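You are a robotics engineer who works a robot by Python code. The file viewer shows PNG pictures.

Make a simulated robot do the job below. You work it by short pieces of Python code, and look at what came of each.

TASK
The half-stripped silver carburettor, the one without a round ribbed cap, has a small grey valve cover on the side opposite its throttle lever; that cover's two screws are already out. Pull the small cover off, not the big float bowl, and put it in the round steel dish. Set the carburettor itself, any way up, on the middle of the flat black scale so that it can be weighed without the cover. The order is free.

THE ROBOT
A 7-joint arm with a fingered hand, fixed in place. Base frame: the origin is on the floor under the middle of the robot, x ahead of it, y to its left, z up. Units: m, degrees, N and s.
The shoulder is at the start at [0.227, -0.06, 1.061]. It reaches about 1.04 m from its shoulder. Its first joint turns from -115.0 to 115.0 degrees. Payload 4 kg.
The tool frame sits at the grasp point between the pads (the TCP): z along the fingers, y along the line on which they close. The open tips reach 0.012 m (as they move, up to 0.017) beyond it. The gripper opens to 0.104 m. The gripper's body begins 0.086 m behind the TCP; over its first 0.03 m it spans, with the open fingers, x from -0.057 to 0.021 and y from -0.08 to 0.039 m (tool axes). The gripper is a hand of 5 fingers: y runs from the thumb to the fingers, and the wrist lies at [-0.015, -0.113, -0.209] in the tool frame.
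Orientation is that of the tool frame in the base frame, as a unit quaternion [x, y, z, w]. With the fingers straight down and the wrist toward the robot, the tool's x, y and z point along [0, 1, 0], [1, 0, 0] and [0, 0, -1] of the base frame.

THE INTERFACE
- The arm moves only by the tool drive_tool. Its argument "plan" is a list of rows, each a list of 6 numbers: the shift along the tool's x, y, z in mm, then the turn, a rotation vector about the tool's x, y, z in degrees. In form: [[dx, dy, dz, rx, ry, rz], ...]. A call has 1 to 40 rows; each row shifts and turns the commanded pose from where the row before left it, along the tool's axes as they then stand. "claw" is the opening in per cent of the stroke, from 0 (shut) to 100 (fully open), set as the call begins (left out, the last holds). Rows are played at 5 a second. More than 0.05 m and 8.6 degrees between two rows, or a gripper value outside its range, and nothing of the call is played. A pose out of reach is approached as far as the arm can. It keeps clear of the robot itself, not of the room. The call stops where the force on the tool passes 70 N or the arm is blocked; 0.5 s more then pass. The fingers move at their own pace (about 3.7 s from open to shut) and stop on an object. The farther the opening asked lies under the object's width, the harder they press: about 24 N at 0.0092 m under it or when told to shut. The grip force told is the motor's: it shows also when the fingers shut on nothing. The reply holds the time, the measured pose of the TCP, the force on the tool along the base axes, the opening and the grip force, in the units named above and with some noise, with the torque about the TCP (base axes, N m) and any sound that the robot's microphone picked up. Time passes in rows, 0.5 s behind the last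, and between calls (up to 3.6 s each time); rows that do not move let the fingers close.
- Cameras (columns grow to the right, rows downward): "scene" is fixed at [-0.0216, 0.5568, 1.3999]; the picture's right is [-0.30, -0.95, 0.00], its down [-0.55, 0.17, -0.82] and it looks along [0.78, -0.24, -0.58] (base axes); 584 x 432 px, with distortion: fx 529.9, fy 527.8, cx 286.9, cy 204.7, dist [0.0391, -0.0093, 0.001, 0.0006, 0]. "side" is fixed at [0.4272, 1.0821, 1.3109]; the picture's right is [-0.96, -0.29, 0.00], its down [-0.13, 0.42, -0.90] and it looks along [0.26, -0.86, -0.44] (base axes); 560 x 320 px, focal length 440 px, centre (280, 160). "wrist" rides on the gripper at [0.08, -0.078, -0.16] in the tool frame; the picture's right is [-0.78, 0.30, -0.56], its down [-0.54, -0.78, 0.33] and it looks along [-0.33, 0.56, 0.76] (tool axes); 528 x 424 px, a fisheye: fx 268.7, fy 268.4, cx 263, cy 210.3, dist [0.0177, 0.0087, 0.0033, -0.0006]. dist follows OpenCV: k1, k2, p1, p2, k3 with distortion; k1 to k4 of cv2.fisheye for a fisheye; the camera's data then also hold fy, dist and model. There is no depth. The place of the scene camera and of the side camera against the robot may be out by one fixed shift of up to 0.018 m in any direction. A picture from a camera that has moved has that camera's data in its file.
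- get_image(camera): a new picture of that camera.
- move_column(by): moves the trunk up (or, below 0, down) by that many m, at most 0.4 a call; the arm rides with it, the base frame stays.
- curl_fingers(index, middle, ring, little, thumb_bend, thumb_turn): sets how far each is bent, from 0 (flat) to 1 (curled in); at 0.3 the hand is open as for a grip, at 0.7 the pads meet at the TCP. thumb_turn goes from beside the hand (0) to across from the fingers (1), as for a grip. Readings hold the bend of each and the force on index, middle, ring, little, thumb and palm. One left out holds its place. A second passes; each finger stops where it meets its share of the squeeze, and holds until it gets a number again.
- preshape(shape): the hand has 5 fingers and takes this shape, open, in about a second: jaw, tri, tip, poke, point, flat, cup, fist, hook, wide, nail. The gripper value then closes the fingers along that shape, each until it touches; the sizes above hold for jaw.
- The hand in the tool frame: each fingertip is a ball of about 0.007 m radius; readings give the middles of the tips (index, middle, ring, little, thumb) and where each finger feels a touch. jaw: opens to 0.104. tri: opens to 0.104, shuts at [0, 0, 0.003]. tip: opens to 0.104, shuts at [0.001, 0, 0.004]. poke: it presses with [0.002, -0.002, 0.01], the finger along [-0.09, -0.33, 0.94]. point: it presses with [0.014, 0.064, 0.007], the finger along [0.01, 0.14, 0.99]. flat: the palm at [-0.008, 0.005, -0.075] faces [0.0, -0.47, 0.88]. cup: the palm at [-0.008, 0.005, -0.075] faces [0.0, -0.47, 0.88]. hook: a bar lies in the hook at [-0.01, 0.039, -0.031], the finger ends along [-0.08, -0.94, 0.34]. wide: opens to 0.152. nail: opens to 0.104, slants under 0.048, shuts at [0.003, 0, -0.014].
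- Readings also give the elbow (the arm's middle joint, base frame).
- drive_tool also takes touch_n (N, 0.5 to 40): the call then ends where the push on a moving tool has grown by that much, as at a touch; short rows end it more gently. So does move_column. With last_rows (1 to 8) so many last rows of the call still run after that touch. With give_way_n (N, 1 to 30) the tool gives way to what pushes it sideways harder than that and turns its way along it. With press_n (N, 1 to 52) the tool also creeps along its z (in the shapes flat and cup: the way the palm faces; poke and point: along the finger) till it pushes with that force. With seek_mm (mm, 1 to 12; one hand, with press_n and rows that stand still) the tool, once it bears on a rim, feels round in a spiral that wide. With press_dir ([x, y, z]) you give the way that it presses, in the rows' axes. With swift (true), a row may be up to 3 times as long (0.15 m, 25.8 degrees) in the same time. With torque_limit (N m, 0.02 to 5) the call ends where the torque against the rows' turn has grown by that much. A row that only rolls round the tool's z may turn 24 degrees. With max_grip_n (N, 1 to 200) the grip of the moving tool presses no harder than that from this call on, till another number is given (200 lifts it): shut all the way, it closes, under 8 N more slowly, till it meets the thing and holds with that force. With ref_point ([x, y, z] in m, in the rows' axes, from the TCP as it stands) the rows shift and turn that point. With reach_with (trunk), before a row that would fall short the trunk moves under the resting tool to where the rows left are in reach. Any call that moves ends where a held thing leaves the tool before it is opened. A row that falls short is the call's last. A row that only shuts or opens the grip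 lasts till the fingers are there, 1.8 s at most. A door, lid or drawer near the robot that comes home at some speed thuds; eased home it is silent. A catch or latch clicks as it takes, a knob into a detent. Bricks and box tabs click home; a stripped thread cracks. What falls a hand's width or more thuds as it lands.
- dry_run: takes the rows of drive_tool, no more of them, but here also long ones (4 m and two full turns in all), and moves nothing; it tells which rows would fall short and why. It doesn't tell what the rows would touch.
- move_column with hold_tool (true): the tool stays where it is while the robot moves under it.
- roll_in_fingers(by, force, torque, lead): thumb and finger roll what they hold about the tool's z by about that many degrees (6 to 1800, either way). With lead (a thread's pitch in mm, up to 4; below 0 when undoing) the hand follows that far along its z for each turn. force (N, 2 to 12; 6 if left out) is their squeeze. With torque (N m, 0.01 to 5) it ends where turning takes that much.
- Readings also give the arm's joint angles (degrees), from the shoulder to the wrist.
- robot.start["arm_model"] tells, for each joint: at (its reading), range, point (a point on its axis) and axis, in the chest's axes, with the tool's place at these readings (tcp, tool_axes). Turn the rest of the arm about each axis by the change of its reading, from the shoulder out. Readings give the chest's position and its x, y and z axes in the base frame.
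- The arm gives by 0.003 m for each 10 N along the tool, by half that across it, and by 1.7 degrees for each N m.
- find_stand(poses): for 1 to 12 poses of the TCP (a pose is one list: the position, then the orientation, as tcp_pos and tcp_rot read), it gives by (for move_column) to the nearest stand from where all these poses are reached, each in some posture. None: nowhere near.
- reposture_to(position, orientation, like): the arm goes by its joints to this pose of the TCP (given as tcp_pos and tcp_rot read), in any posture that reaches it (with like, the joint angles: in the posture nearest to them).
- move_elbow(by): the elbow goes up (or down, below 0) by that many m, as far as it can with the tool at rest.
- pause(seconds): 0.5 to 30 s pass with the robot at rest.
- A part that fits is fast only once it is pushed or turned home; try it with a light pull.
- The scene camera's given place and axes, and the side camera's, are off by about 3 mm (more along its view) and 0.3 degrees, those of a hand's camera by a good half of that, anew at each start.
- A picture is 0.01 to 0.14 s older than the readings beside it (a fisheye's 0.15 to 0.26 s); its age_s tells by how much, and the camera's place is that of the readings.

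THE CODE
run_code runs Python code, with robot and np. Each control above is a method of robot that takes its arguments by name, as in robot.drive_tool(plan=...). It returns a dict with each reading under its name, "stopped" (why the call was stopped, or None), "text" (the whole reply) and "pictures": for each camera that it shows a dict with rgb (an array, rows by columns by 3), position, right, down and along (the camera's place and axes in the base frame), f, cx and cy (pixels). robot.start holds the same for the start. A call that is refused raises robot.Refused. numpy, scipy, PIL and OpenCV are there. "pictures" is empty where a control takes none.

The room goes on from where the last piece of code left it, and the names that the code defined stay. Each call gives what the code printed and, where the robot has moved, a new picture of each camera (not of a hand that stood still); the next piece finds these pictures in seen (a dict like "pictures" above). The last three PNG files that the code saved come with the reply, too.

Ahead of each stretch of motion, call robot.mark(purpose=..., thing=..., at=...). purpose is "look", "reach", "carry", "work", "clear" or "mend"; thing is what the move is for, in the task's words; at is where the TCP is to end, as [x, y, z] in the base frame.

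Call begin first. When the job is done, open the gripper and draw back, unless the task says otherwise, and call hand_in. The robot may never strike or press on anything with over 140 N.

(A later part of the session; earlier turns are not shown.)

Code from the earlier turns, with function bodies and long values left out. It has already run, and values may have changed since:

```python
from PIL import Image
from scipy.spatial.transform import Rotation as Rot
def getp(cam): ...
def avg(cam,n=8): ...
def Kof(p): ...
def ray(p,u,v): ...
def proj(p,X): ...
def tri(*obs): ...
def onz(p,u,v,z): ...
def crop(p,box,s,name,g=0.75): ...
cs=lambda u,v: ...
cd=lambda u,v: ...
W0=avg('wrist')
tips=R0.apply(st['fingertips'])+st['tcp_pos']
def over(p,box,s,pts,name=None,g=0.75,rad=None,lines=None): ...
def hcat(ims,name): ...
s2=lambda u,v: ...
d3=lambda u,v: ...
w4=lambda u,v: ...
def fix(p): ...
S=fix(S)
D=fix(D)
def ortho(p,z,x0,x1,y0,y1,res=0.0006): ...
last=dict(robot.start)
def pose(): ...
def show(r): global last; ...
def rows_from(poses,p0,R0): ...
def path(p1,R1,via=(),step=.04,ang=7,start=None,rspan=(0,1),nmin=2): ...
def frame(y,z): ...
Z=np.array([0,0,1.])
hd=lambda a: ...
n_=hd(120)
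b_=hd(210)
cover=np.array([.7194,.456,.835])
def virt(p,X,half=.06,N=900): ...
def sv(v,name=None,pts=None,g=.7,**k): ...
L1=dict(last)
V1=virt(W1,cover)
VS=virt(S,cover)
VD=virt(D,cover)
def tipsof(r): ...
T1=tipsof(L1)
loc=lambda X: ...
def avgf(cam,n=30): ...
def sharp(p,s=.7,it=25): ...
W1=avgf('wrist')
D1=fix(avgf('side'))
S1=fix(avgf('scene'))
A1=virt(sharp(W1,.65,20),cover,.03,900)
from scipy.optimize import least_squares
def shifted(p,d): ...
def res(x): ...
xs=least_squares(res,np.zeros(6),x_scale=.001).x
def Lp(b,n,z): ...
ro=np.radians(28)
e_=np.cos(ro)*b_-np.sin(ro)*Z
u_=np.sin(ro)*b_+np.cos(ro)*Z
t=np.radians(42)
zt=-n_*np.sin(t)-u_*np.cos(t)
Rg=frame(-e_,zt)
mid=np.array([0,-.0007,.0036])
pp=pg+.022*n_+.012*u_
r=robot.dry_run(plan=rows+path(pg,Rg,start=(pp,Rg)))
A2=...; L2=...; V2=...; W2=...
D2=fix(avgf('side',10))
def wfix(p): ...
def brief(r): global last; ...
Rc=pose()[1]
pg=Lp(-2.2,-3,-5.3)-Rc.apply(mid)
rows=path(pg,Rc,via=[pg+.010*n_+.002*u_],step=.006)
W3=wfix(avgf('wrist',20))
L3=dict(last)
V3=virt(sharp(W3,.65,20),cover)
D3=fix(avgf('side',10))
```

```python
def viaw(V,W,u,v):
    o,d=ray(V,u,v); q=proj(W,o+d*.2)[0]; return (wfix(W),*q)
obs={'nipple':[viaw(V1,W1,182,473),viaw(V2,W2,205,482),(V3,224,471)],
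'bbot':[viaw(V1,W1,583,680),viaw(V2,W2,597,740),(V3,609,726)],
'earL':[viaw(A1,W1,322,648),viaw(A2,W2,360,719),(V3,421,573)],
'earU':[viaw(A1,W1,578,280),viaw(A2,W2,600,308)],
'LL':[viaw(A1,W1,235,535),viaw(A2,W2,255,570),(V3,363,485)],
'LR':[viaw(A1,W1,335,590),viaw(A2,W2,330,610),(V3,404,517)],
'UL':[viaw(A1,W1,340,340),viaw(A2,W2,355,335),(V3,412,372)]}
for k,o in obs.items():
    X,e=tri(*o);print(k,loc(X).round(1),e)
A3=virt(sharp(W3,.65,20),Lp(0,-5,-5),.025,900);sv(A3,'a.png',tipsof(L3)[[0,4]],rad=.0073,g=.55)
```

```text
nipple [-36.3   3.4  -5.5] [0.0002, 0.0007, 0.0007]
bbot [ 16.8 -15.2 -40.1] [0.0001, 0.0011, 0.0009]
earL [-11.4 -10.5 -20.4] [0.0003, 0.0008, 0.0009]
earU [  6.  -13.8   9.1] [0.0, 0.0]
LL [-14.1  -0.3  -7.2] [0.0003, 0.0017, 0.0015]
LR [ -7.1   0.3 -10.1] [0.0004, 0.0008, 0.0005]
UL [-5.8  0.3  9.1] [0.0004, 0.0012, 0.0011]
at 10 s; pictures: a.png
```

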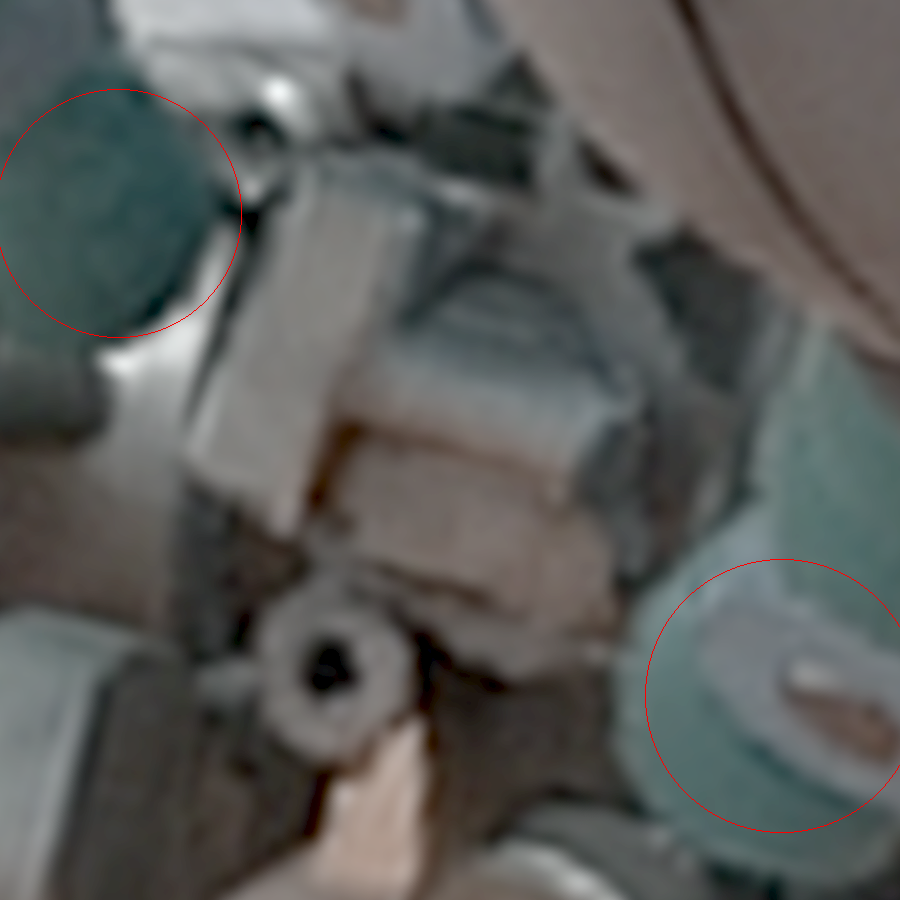

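```python
def shift_rows(d,n):
    R=pose()[1]; return [[*[float(x) for x in R.inv().apply(np.array(d)/n)*1000],0,0,0] for _ in range(n)]
still=lambda n:[[0]*6 for _ in range(n)]
brief(robot.drive_tool(plan=shift_rows(.0012*n_+.001*u_,1)+still(4),claw=0,max_grip_n=14))
print(last['text'])
print([loc(x).round(1) for x in tipsof(last)])
def look(tag='',X=None,half=.06):
    X=cover if X is None else X
    W=wfix(avgf('wrist',12));V=virt(sharp(W,.65,15),X,half);sv(V,'a.png',tipsof(last)[[0,4]],rad=.0073)
    Dn=shifted(fix(avgf('side',8)),xs[3:]);sv(virt(Dn,X,half*7/6),'c.png');return W,V
W4,V4=look();L4=dict(last)
```

```text
{'stopped': None, 'time_s': 11.3, 'tcp_pos': [0.7193, 0.4563, 0.8329], 'tcp_rot': [0.528, 0.742, 0.021, 0.412], 'force': [-1.9, 0.5, -0.4], 'mean force': [-0.38, 0.47, 0.01], 'ft_torque': [0.0, 0.05, -0.03], 'grip_width': 0.0178, 'grasp_force': 9.0, 'finger forces': [7.2, 0.0, 0.0, 0.0, 8.4, 0.1], 'touch': [[-0.0007, 0.0105, 0.0051], None, None, None, [-0.0022, -0.0137, 0.0051]]}
   ['mean force: [-0.38, 0.47, 0.01]', 'touch: [[-0.0007, 0.0105, 0.0051], -, -, -, [-0.0022, -0.0137, 0.0051]]', "joints allow a turn about the tool's z of: [100.0, -180.0]"]
time_s: 11.3
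tcp_pos: [0.7193, 0.4563, 0.8329]
tcp_rot: [0.528, 0.742, 0.021, 0.412]
force: [-1.9, 0.5, -0.4]
mean force: [-0.38, 0.47, 0.01]
ft_torque: [0.0, 0.05, -0.03]
grip_width: 0.0178
grasp_force: 9.0
shape: tip
bend: [0.64, 0.97, 0.99, 1.0, 0.62, 1.0]
finger forces: [7.2, 0.0, 0.0, 0.0, 8.4, 0.1]
fingertips: [[0.0014, 0.0141, 0.0034], [-0.0086, -0.0035, -0.0531], [-0.0247, -0.0067, -0.0605], [-0.0364, -0.0074, -0.0674], [0.0011, -0.018, 0.0026]]
touch: [[-0.0007, 0.0105, 0.0051], -, -, -, [-0.0022, -0.0137, 0.0051]]
joint angles: [-43.7, 64.4, 28.4, 91.3, -119.7, 84.4, 106.5]
elbow: [0.5021, 0.2282, 1.2124]
joints allow a turn about the tool's z of: [100.0, -180.0]
trunk travel left (down, up): [-0.596, 0.314]
chest position: [0.227, 0.0006, 1.0621]
chest axes: [[1.0, 0.0, -0.0009], [0.0, 1.0, -0.0008], [0.0009, 0.0008, 1.0]]
[array([-14.2,  -0.9,   1.4]), array([24.1, 29.3, 36.4]), array([34.6, 22.3, 49.2]), array([41.2, 18.1, 60.4]), array([ 14.6,  -0.6, -12.9])]
at 12 s; pictures: scene, wrist, side, a.png, c.png
```

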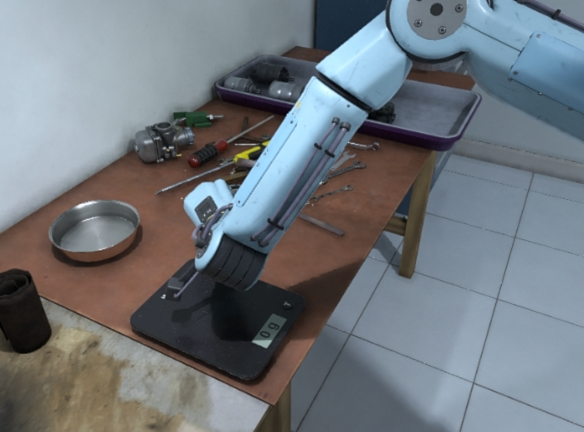

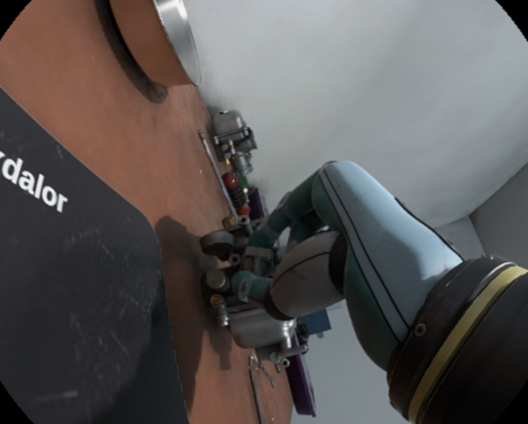

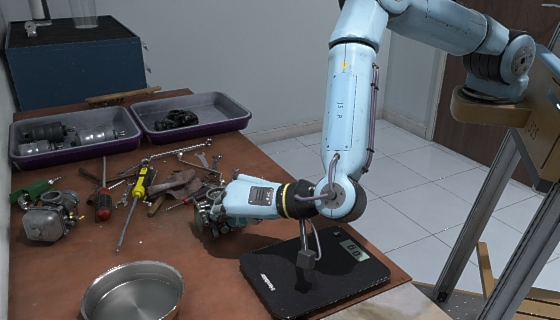

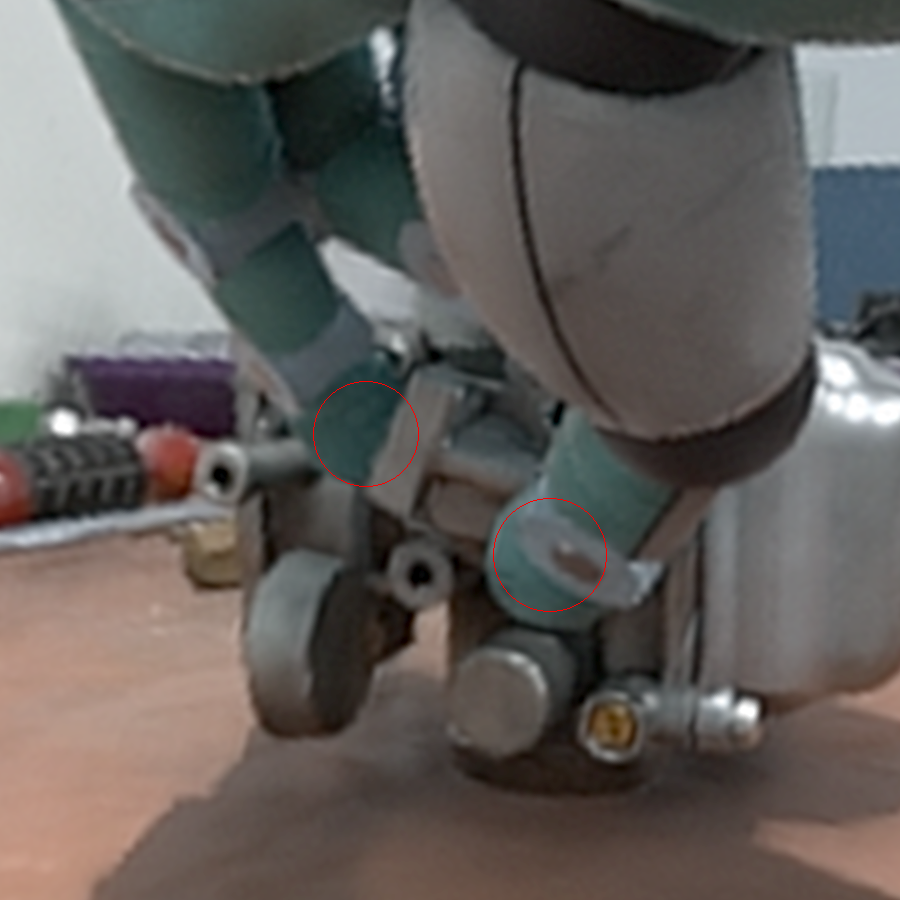

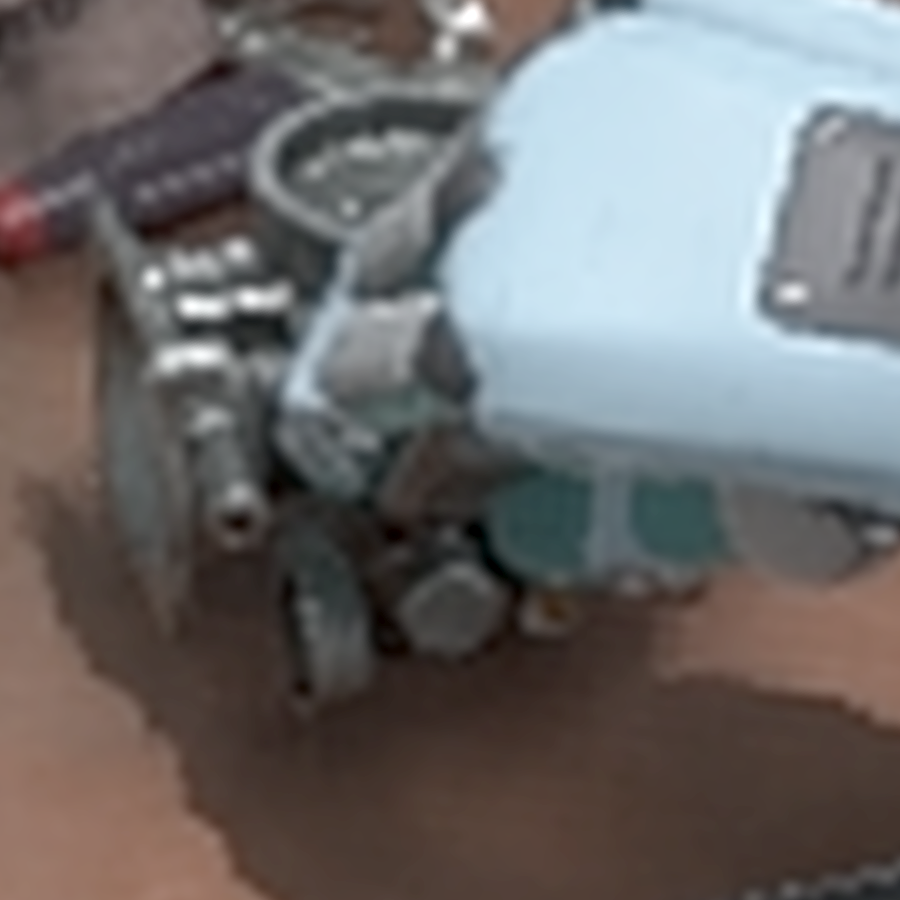

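```python
n2=hd(124)
robot.mark(purpose='work',thing='small grey valve cover',at=[float(x) for x in pose()[0]+.010*n2])
brief(robot.drive_tool(plan=shift_rows(.010*n2,5)))
print([loc(x).round(1) for x in tipsof(last)],last['fingertips'])
W5,V5=look();L5=dict(last)
```

```text
{'stopped': 'stopped in row 5: the held thing left the tool; the commanded pose is now the measured one', 'time_s': 13.0, 'tcp_pos': [0.716, 0.464, 0.8326], 'tcp_rot': [0.528, 0.742, 0.023, 0.412], 'force': [0.0, 1.0, 0.7], 'ft_torque': [-0.01, -0.01, 0.0], 'grip_width': 0.0002, 'grasp_force': 5.2, 'finger forces': [0.0, 0.0, 0.0, 0.0, 0.0, 0.0]}
   ["joints allow a turn about the tool's z of: [100.0, -180.0]", 'stopped in row 5: the held thing left the tool; the commanded pose is now the measured one']
[array([-9.4,  6.7, -2.8]), array([21.8, 33. , 32.5]), array([32.7, 27.4, 45.6]), array([38.8, 23.6, 55.9]), array([ 4.5,  6.4, -7. ])] [[0.0014, 0.0072, 0.0045], [-0.0094, -0.0038, -0.0472], [-0.0247, -0.0073, -0.056], [-0.0355, -0.0078, -0.0624], [-0.0007, -0.0071, 0.0026]]
at 13 s; pictures: scene, wrist, side, a.png, c.png
```

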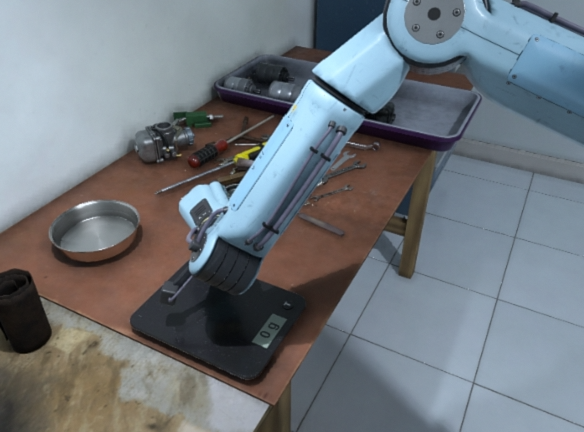

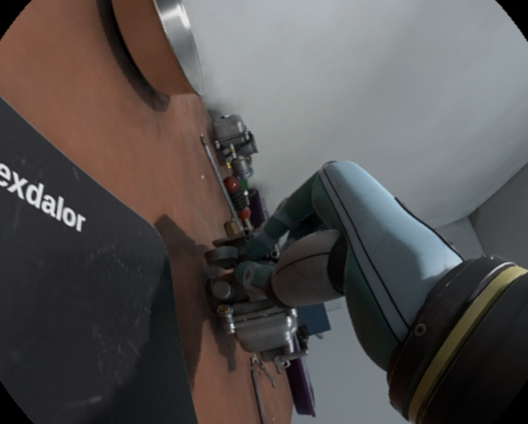

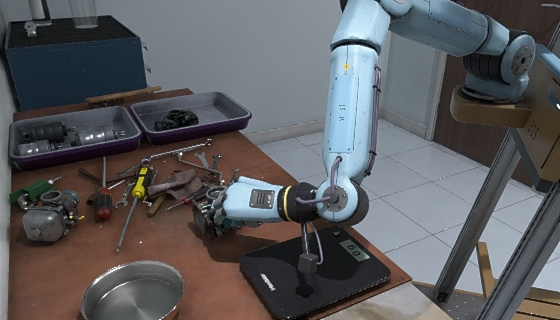

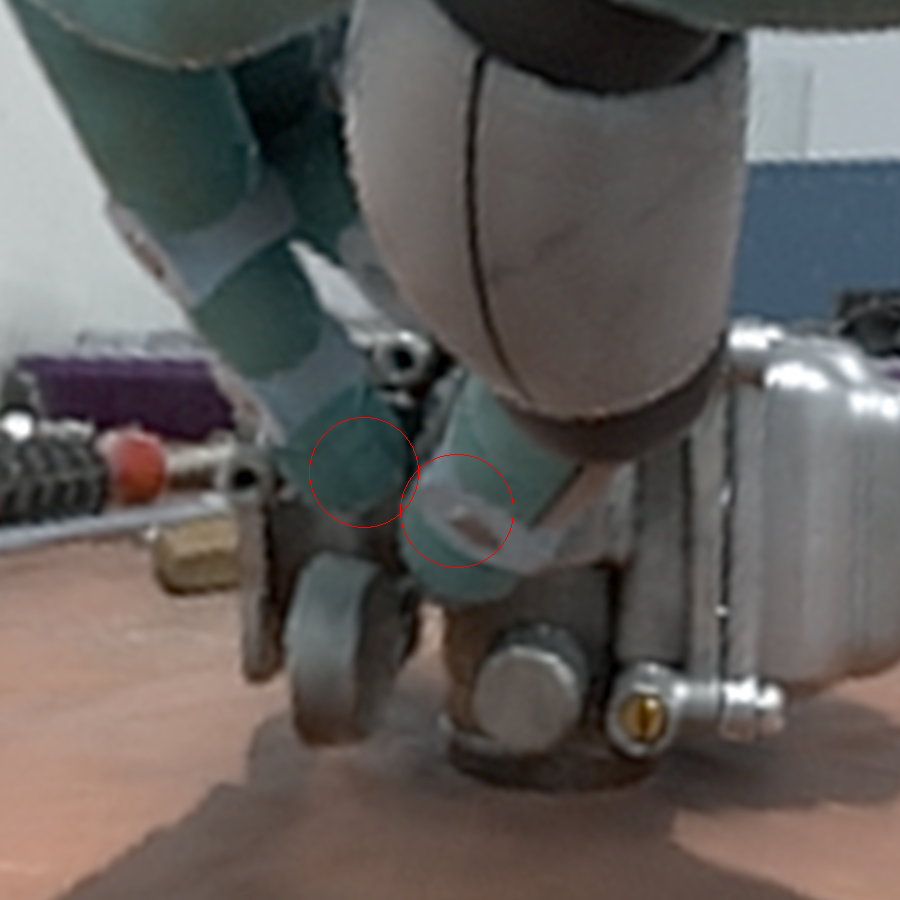

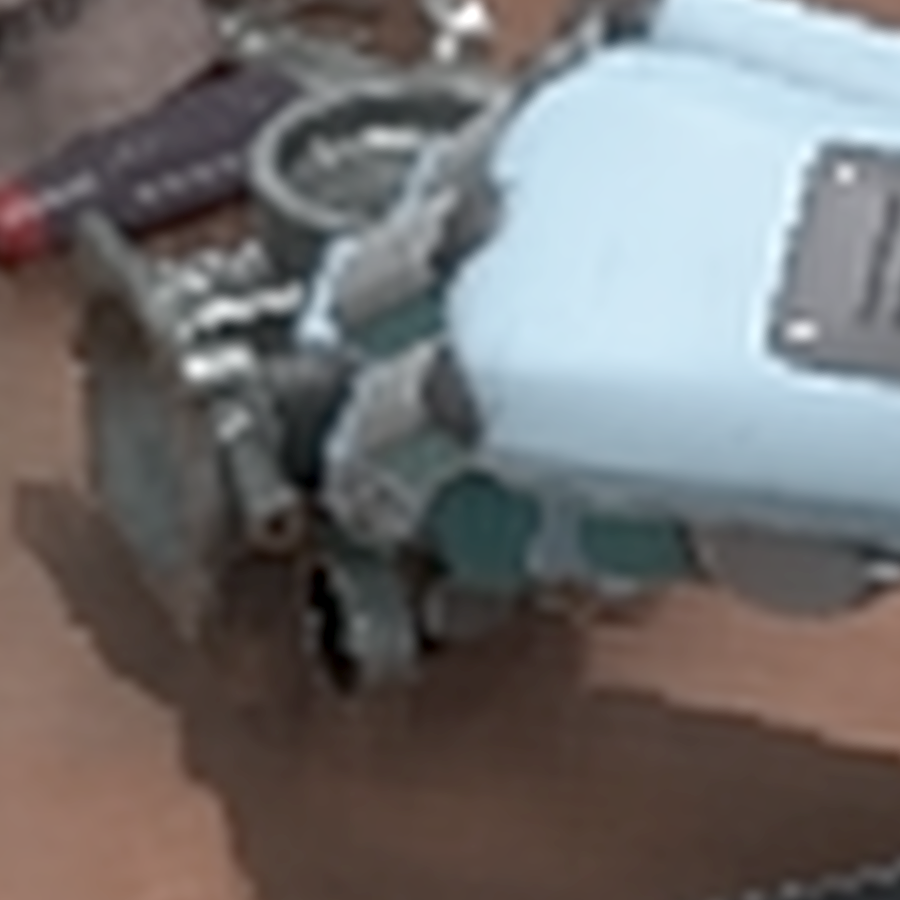

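```python
Ws=[wfix(W1),wfix(W2),W3,W4,W5]
def raw(V,W,u,v):
    o,d=ray(V,u,v); return proj(W,o+d*.2)[0]
# carb features, raw pixels per view
CF={'nipple':{0:raw(V1,W1,182,473),1:raw(V2,W2,205,482),2:raw(V3,W3,224,471),3:raw(V4,W4,221,474),4:raw(V5,W5,243,476),'S':raw(VS,S,228,372),'D':raw(VD,D,178,512)},
'bbot':{0:raw(V1,W1,583,680),1:raw(V2,W2,597,740),2:raw(V3,W3,609,726),3:raw(V4,W4,611,727),4:raw(V5,W5,642,718),'S':raw(VS,S,570,708),'D':raw(VD,D,553,625)},
'knob':{0:raw(V1,W1,467,655),1:raw(V2,W2,485,715),2:raw(V3,W3,497,702),3:raw(V4,W4,500,704),4:raw(V5,W5,525,702),'S':raw(VS,S,482,640),'D':raw(VD,D,433,632)},
'earL':{0:raw(A1,W1,322,648),1:raw(A2,W2,360,719),2:raw(V3,W3,421,573),3:raw(V4,W4,419,576),'D':raw(VD,D,371,541)},
'earU':{0:raw(A1,W1,578,280),1:raw(A2,W2,600,308)},
'pipe':{0:raw(A1,W1,225,200),1:raw(A2,W2,296,279),4:raw(V5,W5,398,355)},
'btop':{0:raw(V1,W1,602,300),'S':raw(VS,S,585,353),'D':raw(VD,D,565,260)},
'LL':{0:raw(A1,W1,235,535),1:raw(A2,W2,255,570),2:raw(A3,W3,188,462),3:raw(V4,W4,367,488)},
'LR':{0:raw(A1,W1,335,590),1:raw(A2,W2,330,610),2:raw(A3,W3,290,535),3:raw(V4,W4,408,518)},
'bore':{'S':np.array(cs(410,247)[1:]),'D':np.array(cd(397,215)[1:])}}
Dv=virt(shifted(D,xs[3:]),cover,.07)
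CF['bore']['D5']=raw(Dv,shifted(D,xs[3:]),393,158);CF['nipple']['D5']=raw(Dv,shifted(D,xs[3:]),276,523)
CF['bore']['D4']=raw(Dv,shifted(D,xs[3:]),393,160);CF['nipple']['D4']=raw(Dv,shifted(D,xs[3:]),238,518)
names=list(CF)
def pert(p,x):
    q={k:p[k] for k in p if k not in('rgb','rgbf')};R=Rot.from_rotvec(x[3:]);q['position']=np.array(p['position'])+x[:3]
    for k in('right','down','along'):q[k]=R.apply(p[k])
    return q
Ls=[L1,L2,L3,L4,L5]; piv=np.array([.742,.424,0])
def mv(X,m): return Rot.from_rotvec([0,0,m[2]]).apply(X-piv)+piv+[m[0],m[1],0]
def unpack(x):
    cam={}
    for i in range(5):
        R=Rot.from_quat(Ls[i]['tcp_rot']); e=x[6*i:6*i+6]; lever=Ws[i]['position']-np.array(Ls[i]['tcp_pos'])
        cam[i]=pert(Ws[i],np.r_[e[:3]+np.cross(e[3:],lever)+R.apply(x[30:33]),e[3:]])
    cam['S']=pert(S,np.r_[x[33:36],0,0,0]);cam['D']=cam['D4']=cam['D5']=pert(D,np.r_[x[36:39],0,0,0])
    return cam,x[39:42],x[42:45],x[45:].reshape(-1,3)
thS=raw(virt(S1,T1[4],.05,600),S1,283,303); thD=raw(Dv,shifted(D,xs[3:]),578,530)
def res(x):
    cam,m4,m5,X=unpack(x);o=[]
    for k,P_ in zip(names,X):
        for c,q in CF[k].items():
            Y=mv(P_,m4) if c in(3,'D4') else mv(P_,m5) if c in(4,'D5') else P_
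            o+=list((proj(cam[c],Y)[0]-q)/(.3 if k[0]!='L' else .7))
    o+=list((proj(cam['S'],T1[4])[0]-thS)/1.);o+=list((proj(cam['D'],tipsof(L3)[4])[0]-thD)/.8)
    return np.r_[o,x[:30]/np.tile([.0006]*3+[.002]*3,5),x[30:33]/.001,x[33:39]/.005]
x0=np.r_[np.zeros(45),np.tile(cover,len(names))]
sol=least_squares(res,x0,x_scale=.001);cam,m4,m5,XC=unpack(sol.x)
cov=np.linalg.inv(sol.jac.T@sol.jac);print(sol.cost,np.sqrt(np.diag(cov))[45:48],sol.x[30:39])
print(m4[:2],np.degrees(m4[2]),m5[:2],np.degrees(m5[2]))
XC=dict(zip(names,XC))
for k,X in XC.items():print(k,loc(X).round(1),loc(mv(X,m4)).round(1),loc(mv(X,m5)).round(1))
R4=Rot.from_quat(L4['tcp_rot']);print([loc(R4.apply(L4['touch'][i])+L4['tcp_pos']).round(1) for i in(0,4)]);print(sol.x[:30].reshape(5,6)*1000)
```

```text
18.707205574676344 [0.0012 0.001  0.0008] [ 0.0004  0.0007  0.0001 -0.0022 -0.0037  0.0016 -0.0005 -0.0004 -0.0007]
[ 0.0022 -0.0001] 4.2930886417210115 [ 0.0025 -0.001 ] 11.322460444953055
nipple [-35.7   5.7  -4.6] [-34.1   6.9  -4.6] [-28.    9.1  -4.6]
bbot [ 16.5 -12.8 -39.1] [ 16.6 -15.5 -39.1] [ 19.5 -19.4 -39.1]
knob [ -0.4 -11.6 -37.8] [ -0.2 -13.1 -37.8] [  3.2 -14.9 -37.8]
earL [-10.4  -6.5 -19. ] [ -9.8  -7.2 -19. ] [ -5.6  -7.9 -19. ]
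earU [ 7.  -8.6 10.9] [  7.4 -10.6  10.9] [ 11.1 -13.4  10.9]
pipe [-20.1 -13.9  11.3] [-20.  -13.8  11.3] [-16.6 -13.2  11.3]
btop [ 17.3 -14.1  19.4] [ 17.3 -16.9  19.4] [ 20.1 -20.8  19.4]
LL [-13.5   2.9  -6. ] [-12.2   2.4  -6. ] [-6.8  1.9 -6. ]
LR [-7.1  2.9 -9.3] [-5.8  1.9 -9.3] [-0.5  0.6 -9.3]
bore [ -3.6 -41.6  28.5] [ -5.7 -42.7  28.5] [ -5.9 -43.7  28.5]
[array([-10.9,  -3.6,  -0.2]), array([ 11. ,  -4.7, -10.6])]
[[-0.1936 -0.142  -0.1854  0.5935  0.0652 -0.3481]
 [ 0.5353  0.2159  1.0876 -0.4154 -0.4568  0.2422]
 [-0.1854  0.6139 -0.3288  0.5267 -0.1301 -0.077 ]
 [-0.0781 -0.2911  0.0423 -0.5066  0.1639  0.1772]
 [ 0.0229 -0.2557 -0.4895  0.0468  0.0635 -0.021 ]]
at 13 s; pictures: none, as the robot has not moved
```

```python
def withimg(c,W,s=.65,it=20):
    q=dict(c);q['rgb']=sharp(W,s,it)['rgb'];return q
C0=(XC['earL']+XC['earU'])/2; print(loc(C0))
views=[virt(withimg(cam[i],Ws[i]),C0+.004*n_+.003*b_,.023,600) for i in range(3)]+[virt(withimg(cam['S'],S1,.7),C0+.004*n_+.003*b_,.023,600),virt(withimg(cam['D'],D1,.4,3),C0+.004*n_+.003*b_,.023,600),virt(withimg(cam[3],Ws[3]),C0+.004*n_+.003*b_,.023,600)]
r30=np.radians(30);E=np.cos(r30)*b_-np.sin(r30)*Z;U=np.sin(r30)*b_+np.cos(r30)*Z
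cf=lambda e,u,h:C0+(e*E+u*U+h*n_)/1000
def model(ec=2.5,rp=13,rd=9,hd_=6.5,hb=10.5,e0=-9.5,e1=-2.3,ub=8,er=12,hr=9.5):
    circ=lambda e,u,r,h:[cf(e+r*np.cos(a),u+r*np.sin(a),h) for a in np.linspace(0,2*np.pi,40)]
    return [circ(ec,0,rp,0),circ(ec,0,rd,hd_),circ(0,17.3,4.7,0),circ(0,-17.3,4.7,0),[cf(e0,-ub,hb),cf(e1,-ub,hb),cf(e1,ub,hb),cf(e0,ub,hb),cf(e0,-ub,hb)],[cf(e1,0,hr),cf(er,0,hr),cf(er,0,0)]]
def sheet(lines,name):
    ims=[sv(v,None,None,g=.6,lines=(lines if i<5 else [[mv(x,m4) for x in L] for L in lines])) for i,v in enumerate(views)]
    o=Image.new('RGB',(1800,1200))
    for i,im in enumerate(ims):o.paste(im,(600*(i%3),600*(i//3)))
    o.save(name)
sheet(model(),'a.png');sheet([],'b.png')
```

```text
[-1.6846 -7.5715 -4.0491]
at 13 s; pictures: a.png, b.png
```

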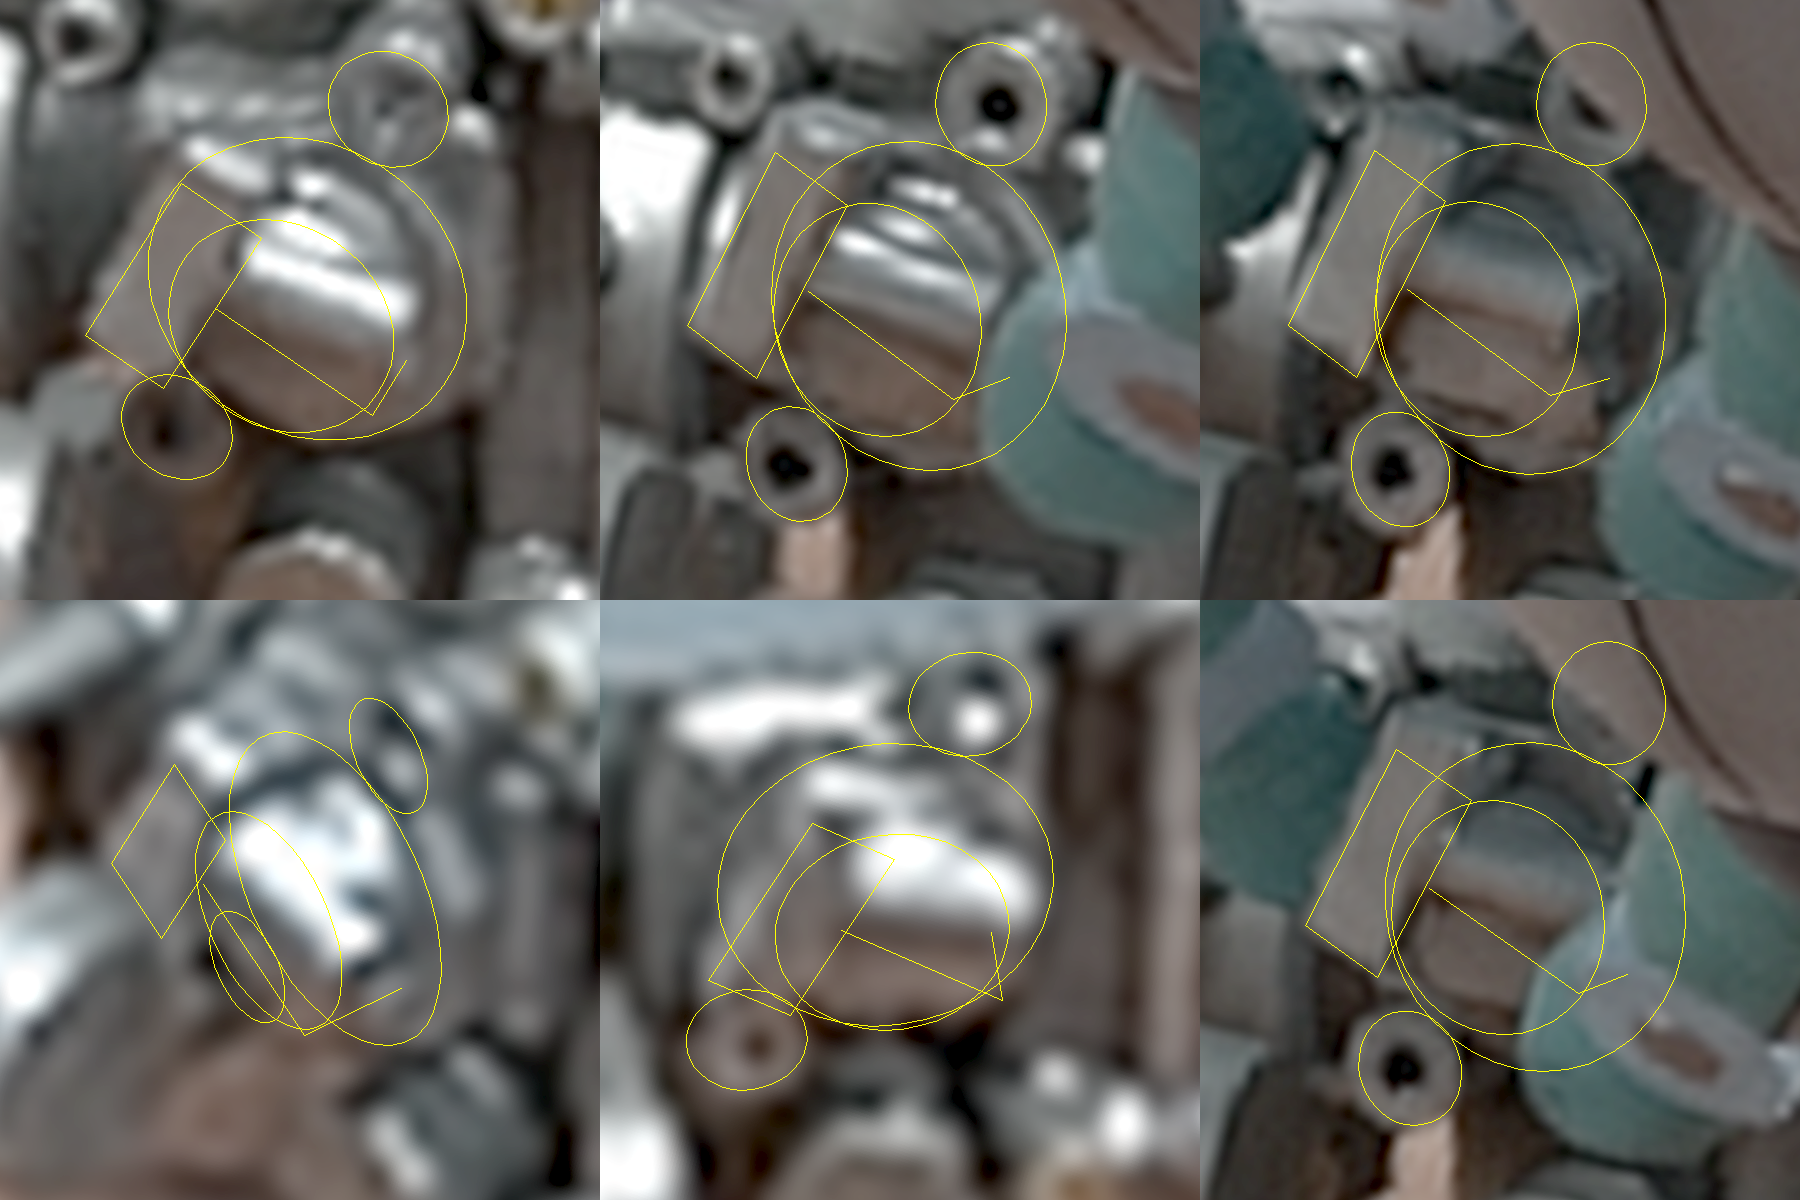

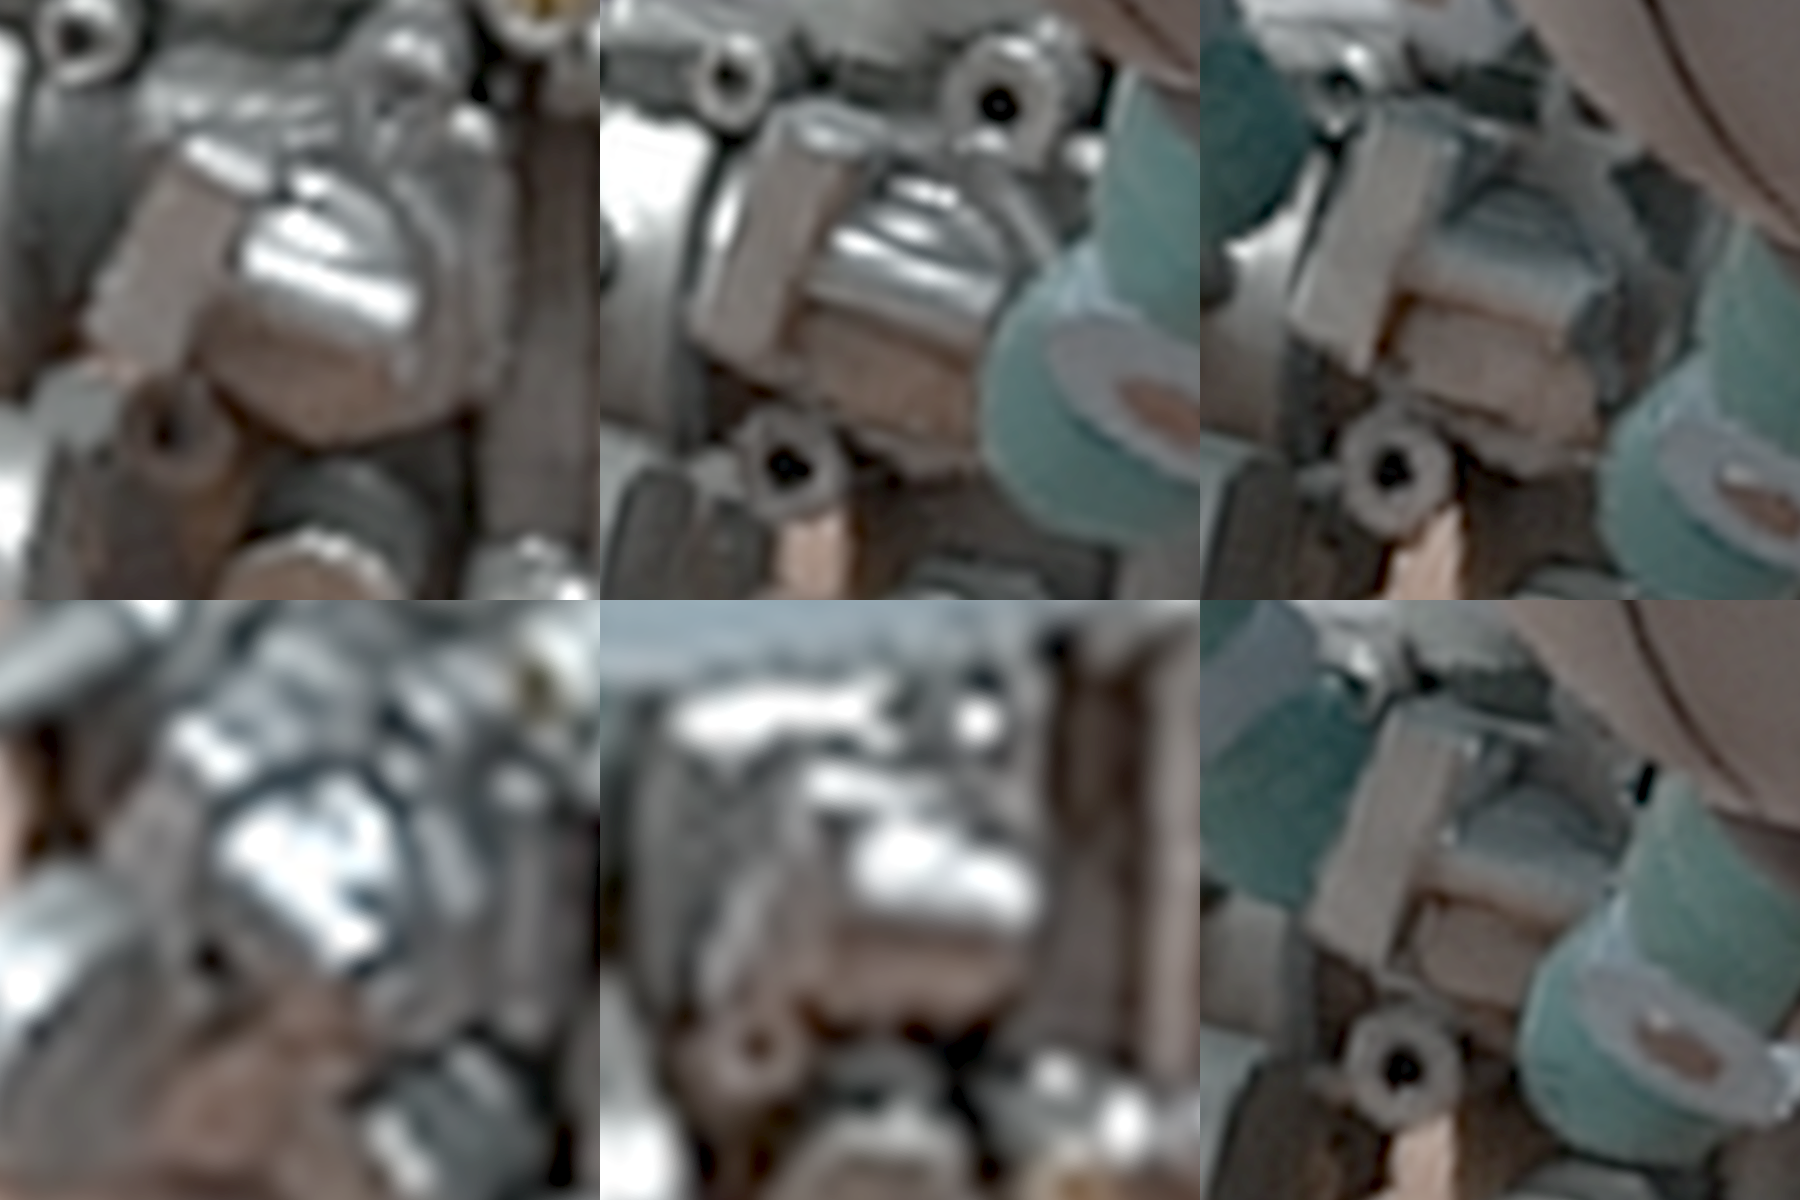

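```python
Cn=mv(C0,m5); hn=131.3
def cl(X,C=None,h=None):
    C=Cn if C is None else C;h=hn if h is None else h
    d=(np.array(X)-C)*1000;return np.array([d@hd(h+90),d@hd(h),d[2]]).round(1)
def gripR(h,ro,t):
    ro,t=np.radians([ro,t]);b=hd(h+90);e=np.cos(ro)*b-np.sin(ro)*Z;u=np.sin(ro)*b+np.cos(ro)*Z
    return frame(-e,-hd(h)*np.sin(t)-u*np.cos(t))
Rg=gripR(hn+2,22,45)
pg=Cn+(2.3*hd(hn+90)+5.0*hd(hn)+2.3*Z)/1000-Rg.apply([.0005,-.0007,.0035])
print('cam',pg+Rg.apply([.08,-.078,-.16]))
pp=pg+.011*hd(hn)
rows=path(pp,Rg,nmin=6)+path(pg,Rg,start=(pp,Rg),nmin=4)
r=robot.dry_run(plan=rows);print(r['text'])
if 'every row is in reach' in r['text']:
    robot.mark(purpose='mend',thing='small grey valve cover',at=[float(x) for x in pg])
    brief(robot.drive_tool(plan=rows,claw=32,touch_n=3));print(pg)
    print([cl(x) for x in tipsof(last)[[0,4]]])
    W6,V6=look();L6=dict(last)
```

```text
cam [0.5311 0.5083 0.8594]
every row is in reach
fingertips at the last pose, as now bent (base frame): [[0.721, 0.454, 0.835], [0.682, 0.456, 0.872], [0.679, 0.446, 0.887], [0.678, 0.44, 0.897], [0.712, 0.444, 0.832]]
{'stopped': None, 'time_s': 16.1, 'tcp_pos': [0.7154, 0.4483, 0.8377], 'tcp_rot': [0.427, 0.803, 0.011, 0.416], 'force': [0.8, 0.1, 0.3], 'ft_torque': [0.0, -0.03, -0.04], 'grip_width': 0.0332, 'grasp_force': 0.2, 'finger forces': [0.1, 0.1, 0.1, 0.1, 0.0, 0.0]}
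   ["joints allow a turn about the tool's z of: [110.0, -60.0]"]
[0.7156 0.4489 0.8361]
[array([-20.3,   4.1,  12.6]), array([25.7,  3.1, -4.3])]
at 16 s; pictures: scene, wrist, side, a.png, c.png
```

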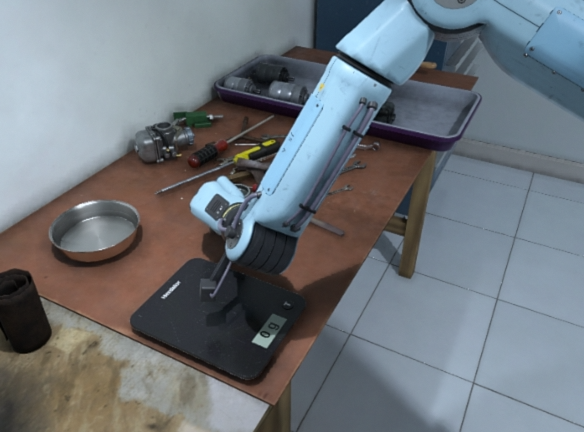

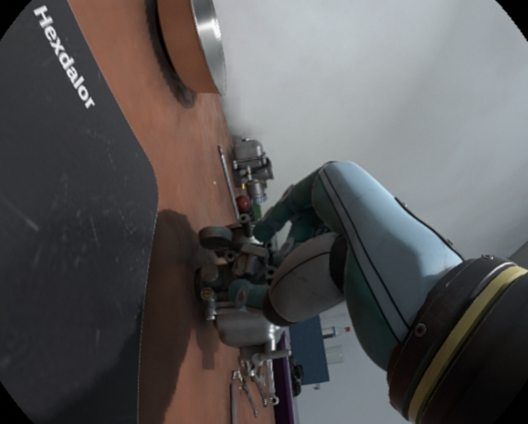

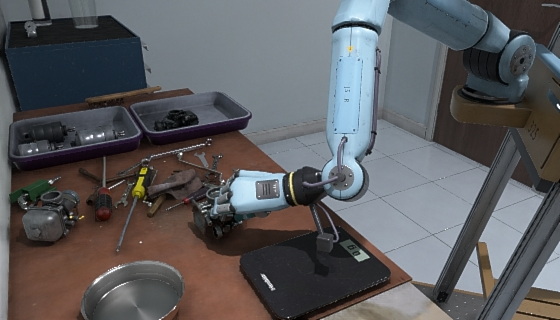

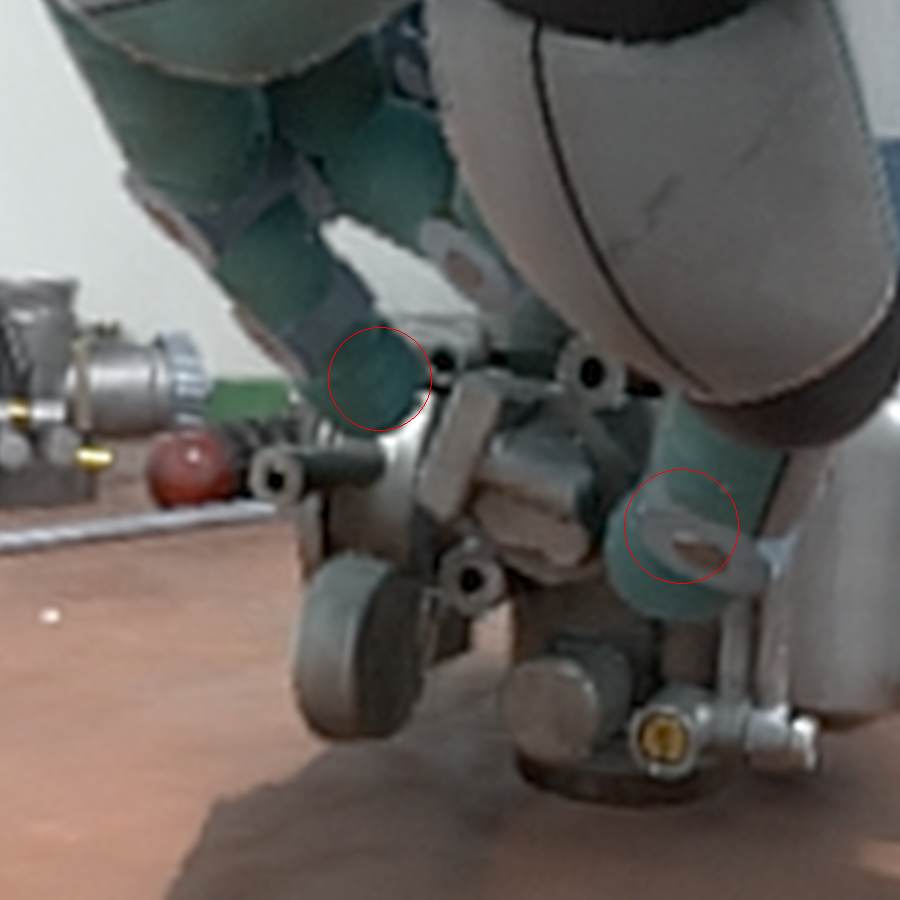

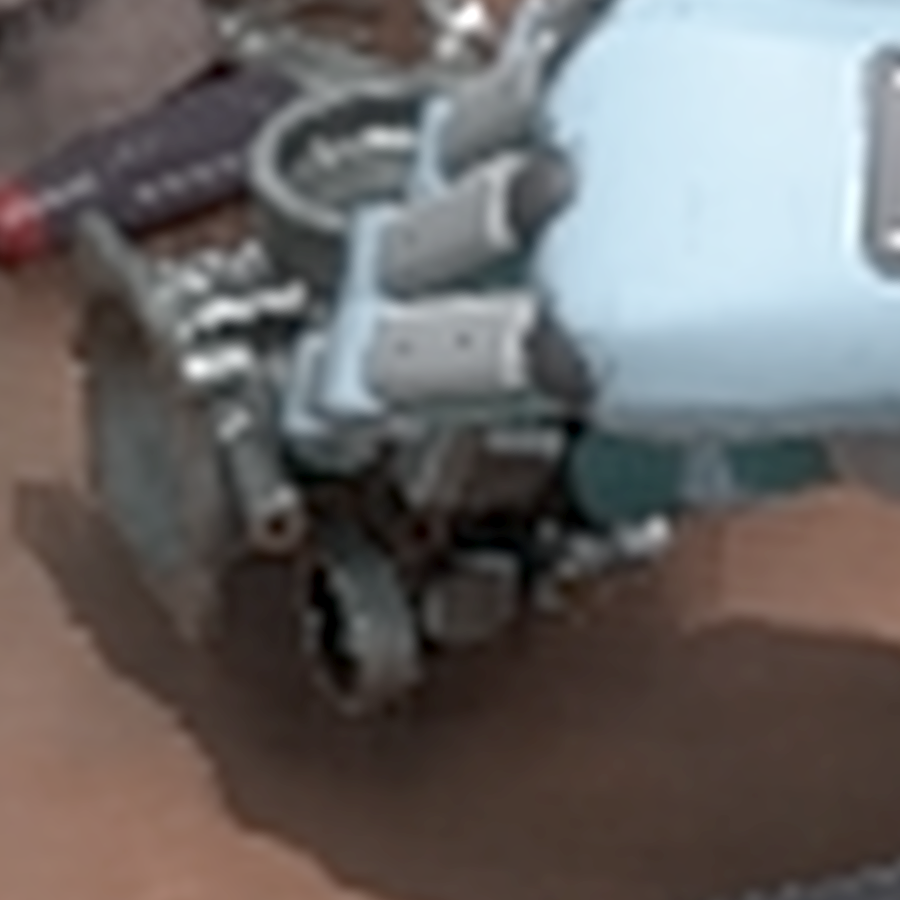

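```python
def touches():
    R=Rot.from_quat(last['tcp_rot']);T=tipsof(last)
    for i in range(5):
        t=last.get('touch',[None]*5)[i]
        if t is not None or i in(0,4): print(i,'tip',cl(T[i]),last['fingertips'][i],'touch',None if t is None else (cl(R.apply(t)+last['tcp_pos']),(cl(R.apply(t)+last['tcp_pos'])-cl(T[i])).round(1)))
brief(robot.drive_tool(plan=still(5),claw=0,max_grip_n=6));touches()
W7,V7=look(X=Cn,half=.05);L7=dict(last)
```

```text
{'stopped': None, 'time_s': 18.2, 'tcp_pos': [0.7164, 0.4495, 0.8361], 'tcp_rot': [0.427, 0.803, 0.011, 0.416], 'force': [0.4, -0.2, -0.5], 'mean force': [0.03, 0.08, 0.18], 'ft_torque': [-0.03, 0.01, 0.0], 'grip_width': 0.0179, 'grasp_force': 6.1, 'finger forces': [6.0, 0.1, 0.0, 0.0, 6.1, 0.0], 'touch': [[-0.0001, 0.0111, 0.0041], None, None, None, [0.0012, -0.0117, 0.0036]]}
   ['mean force: [0.03, 0.08, 0.18]', 'touch: [[-0.0001, 0.0111, 0.0041], -, -, -, [0.0012, -0.0117, 0.0036]]', "joints allow a turn about the tool's z of: [110.0, -60.0]"]
0 tip [-14.1   4.6   8.9] [-0.0004, 0.0161, 0.0038] touch (array([-9.7,  4.4,  6.7]), array([ 4.4, -0.2, -2.2]))
4 tip [17.5  4.4 -3.3] [-0.0001, -0.0178, 0.0028] touch (array([11.3,  5. , -2.4]), array([-6.2,  0.6,  0.9]))
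at 18 s; pictures: scene, wrist, side, a.png, c.png
```

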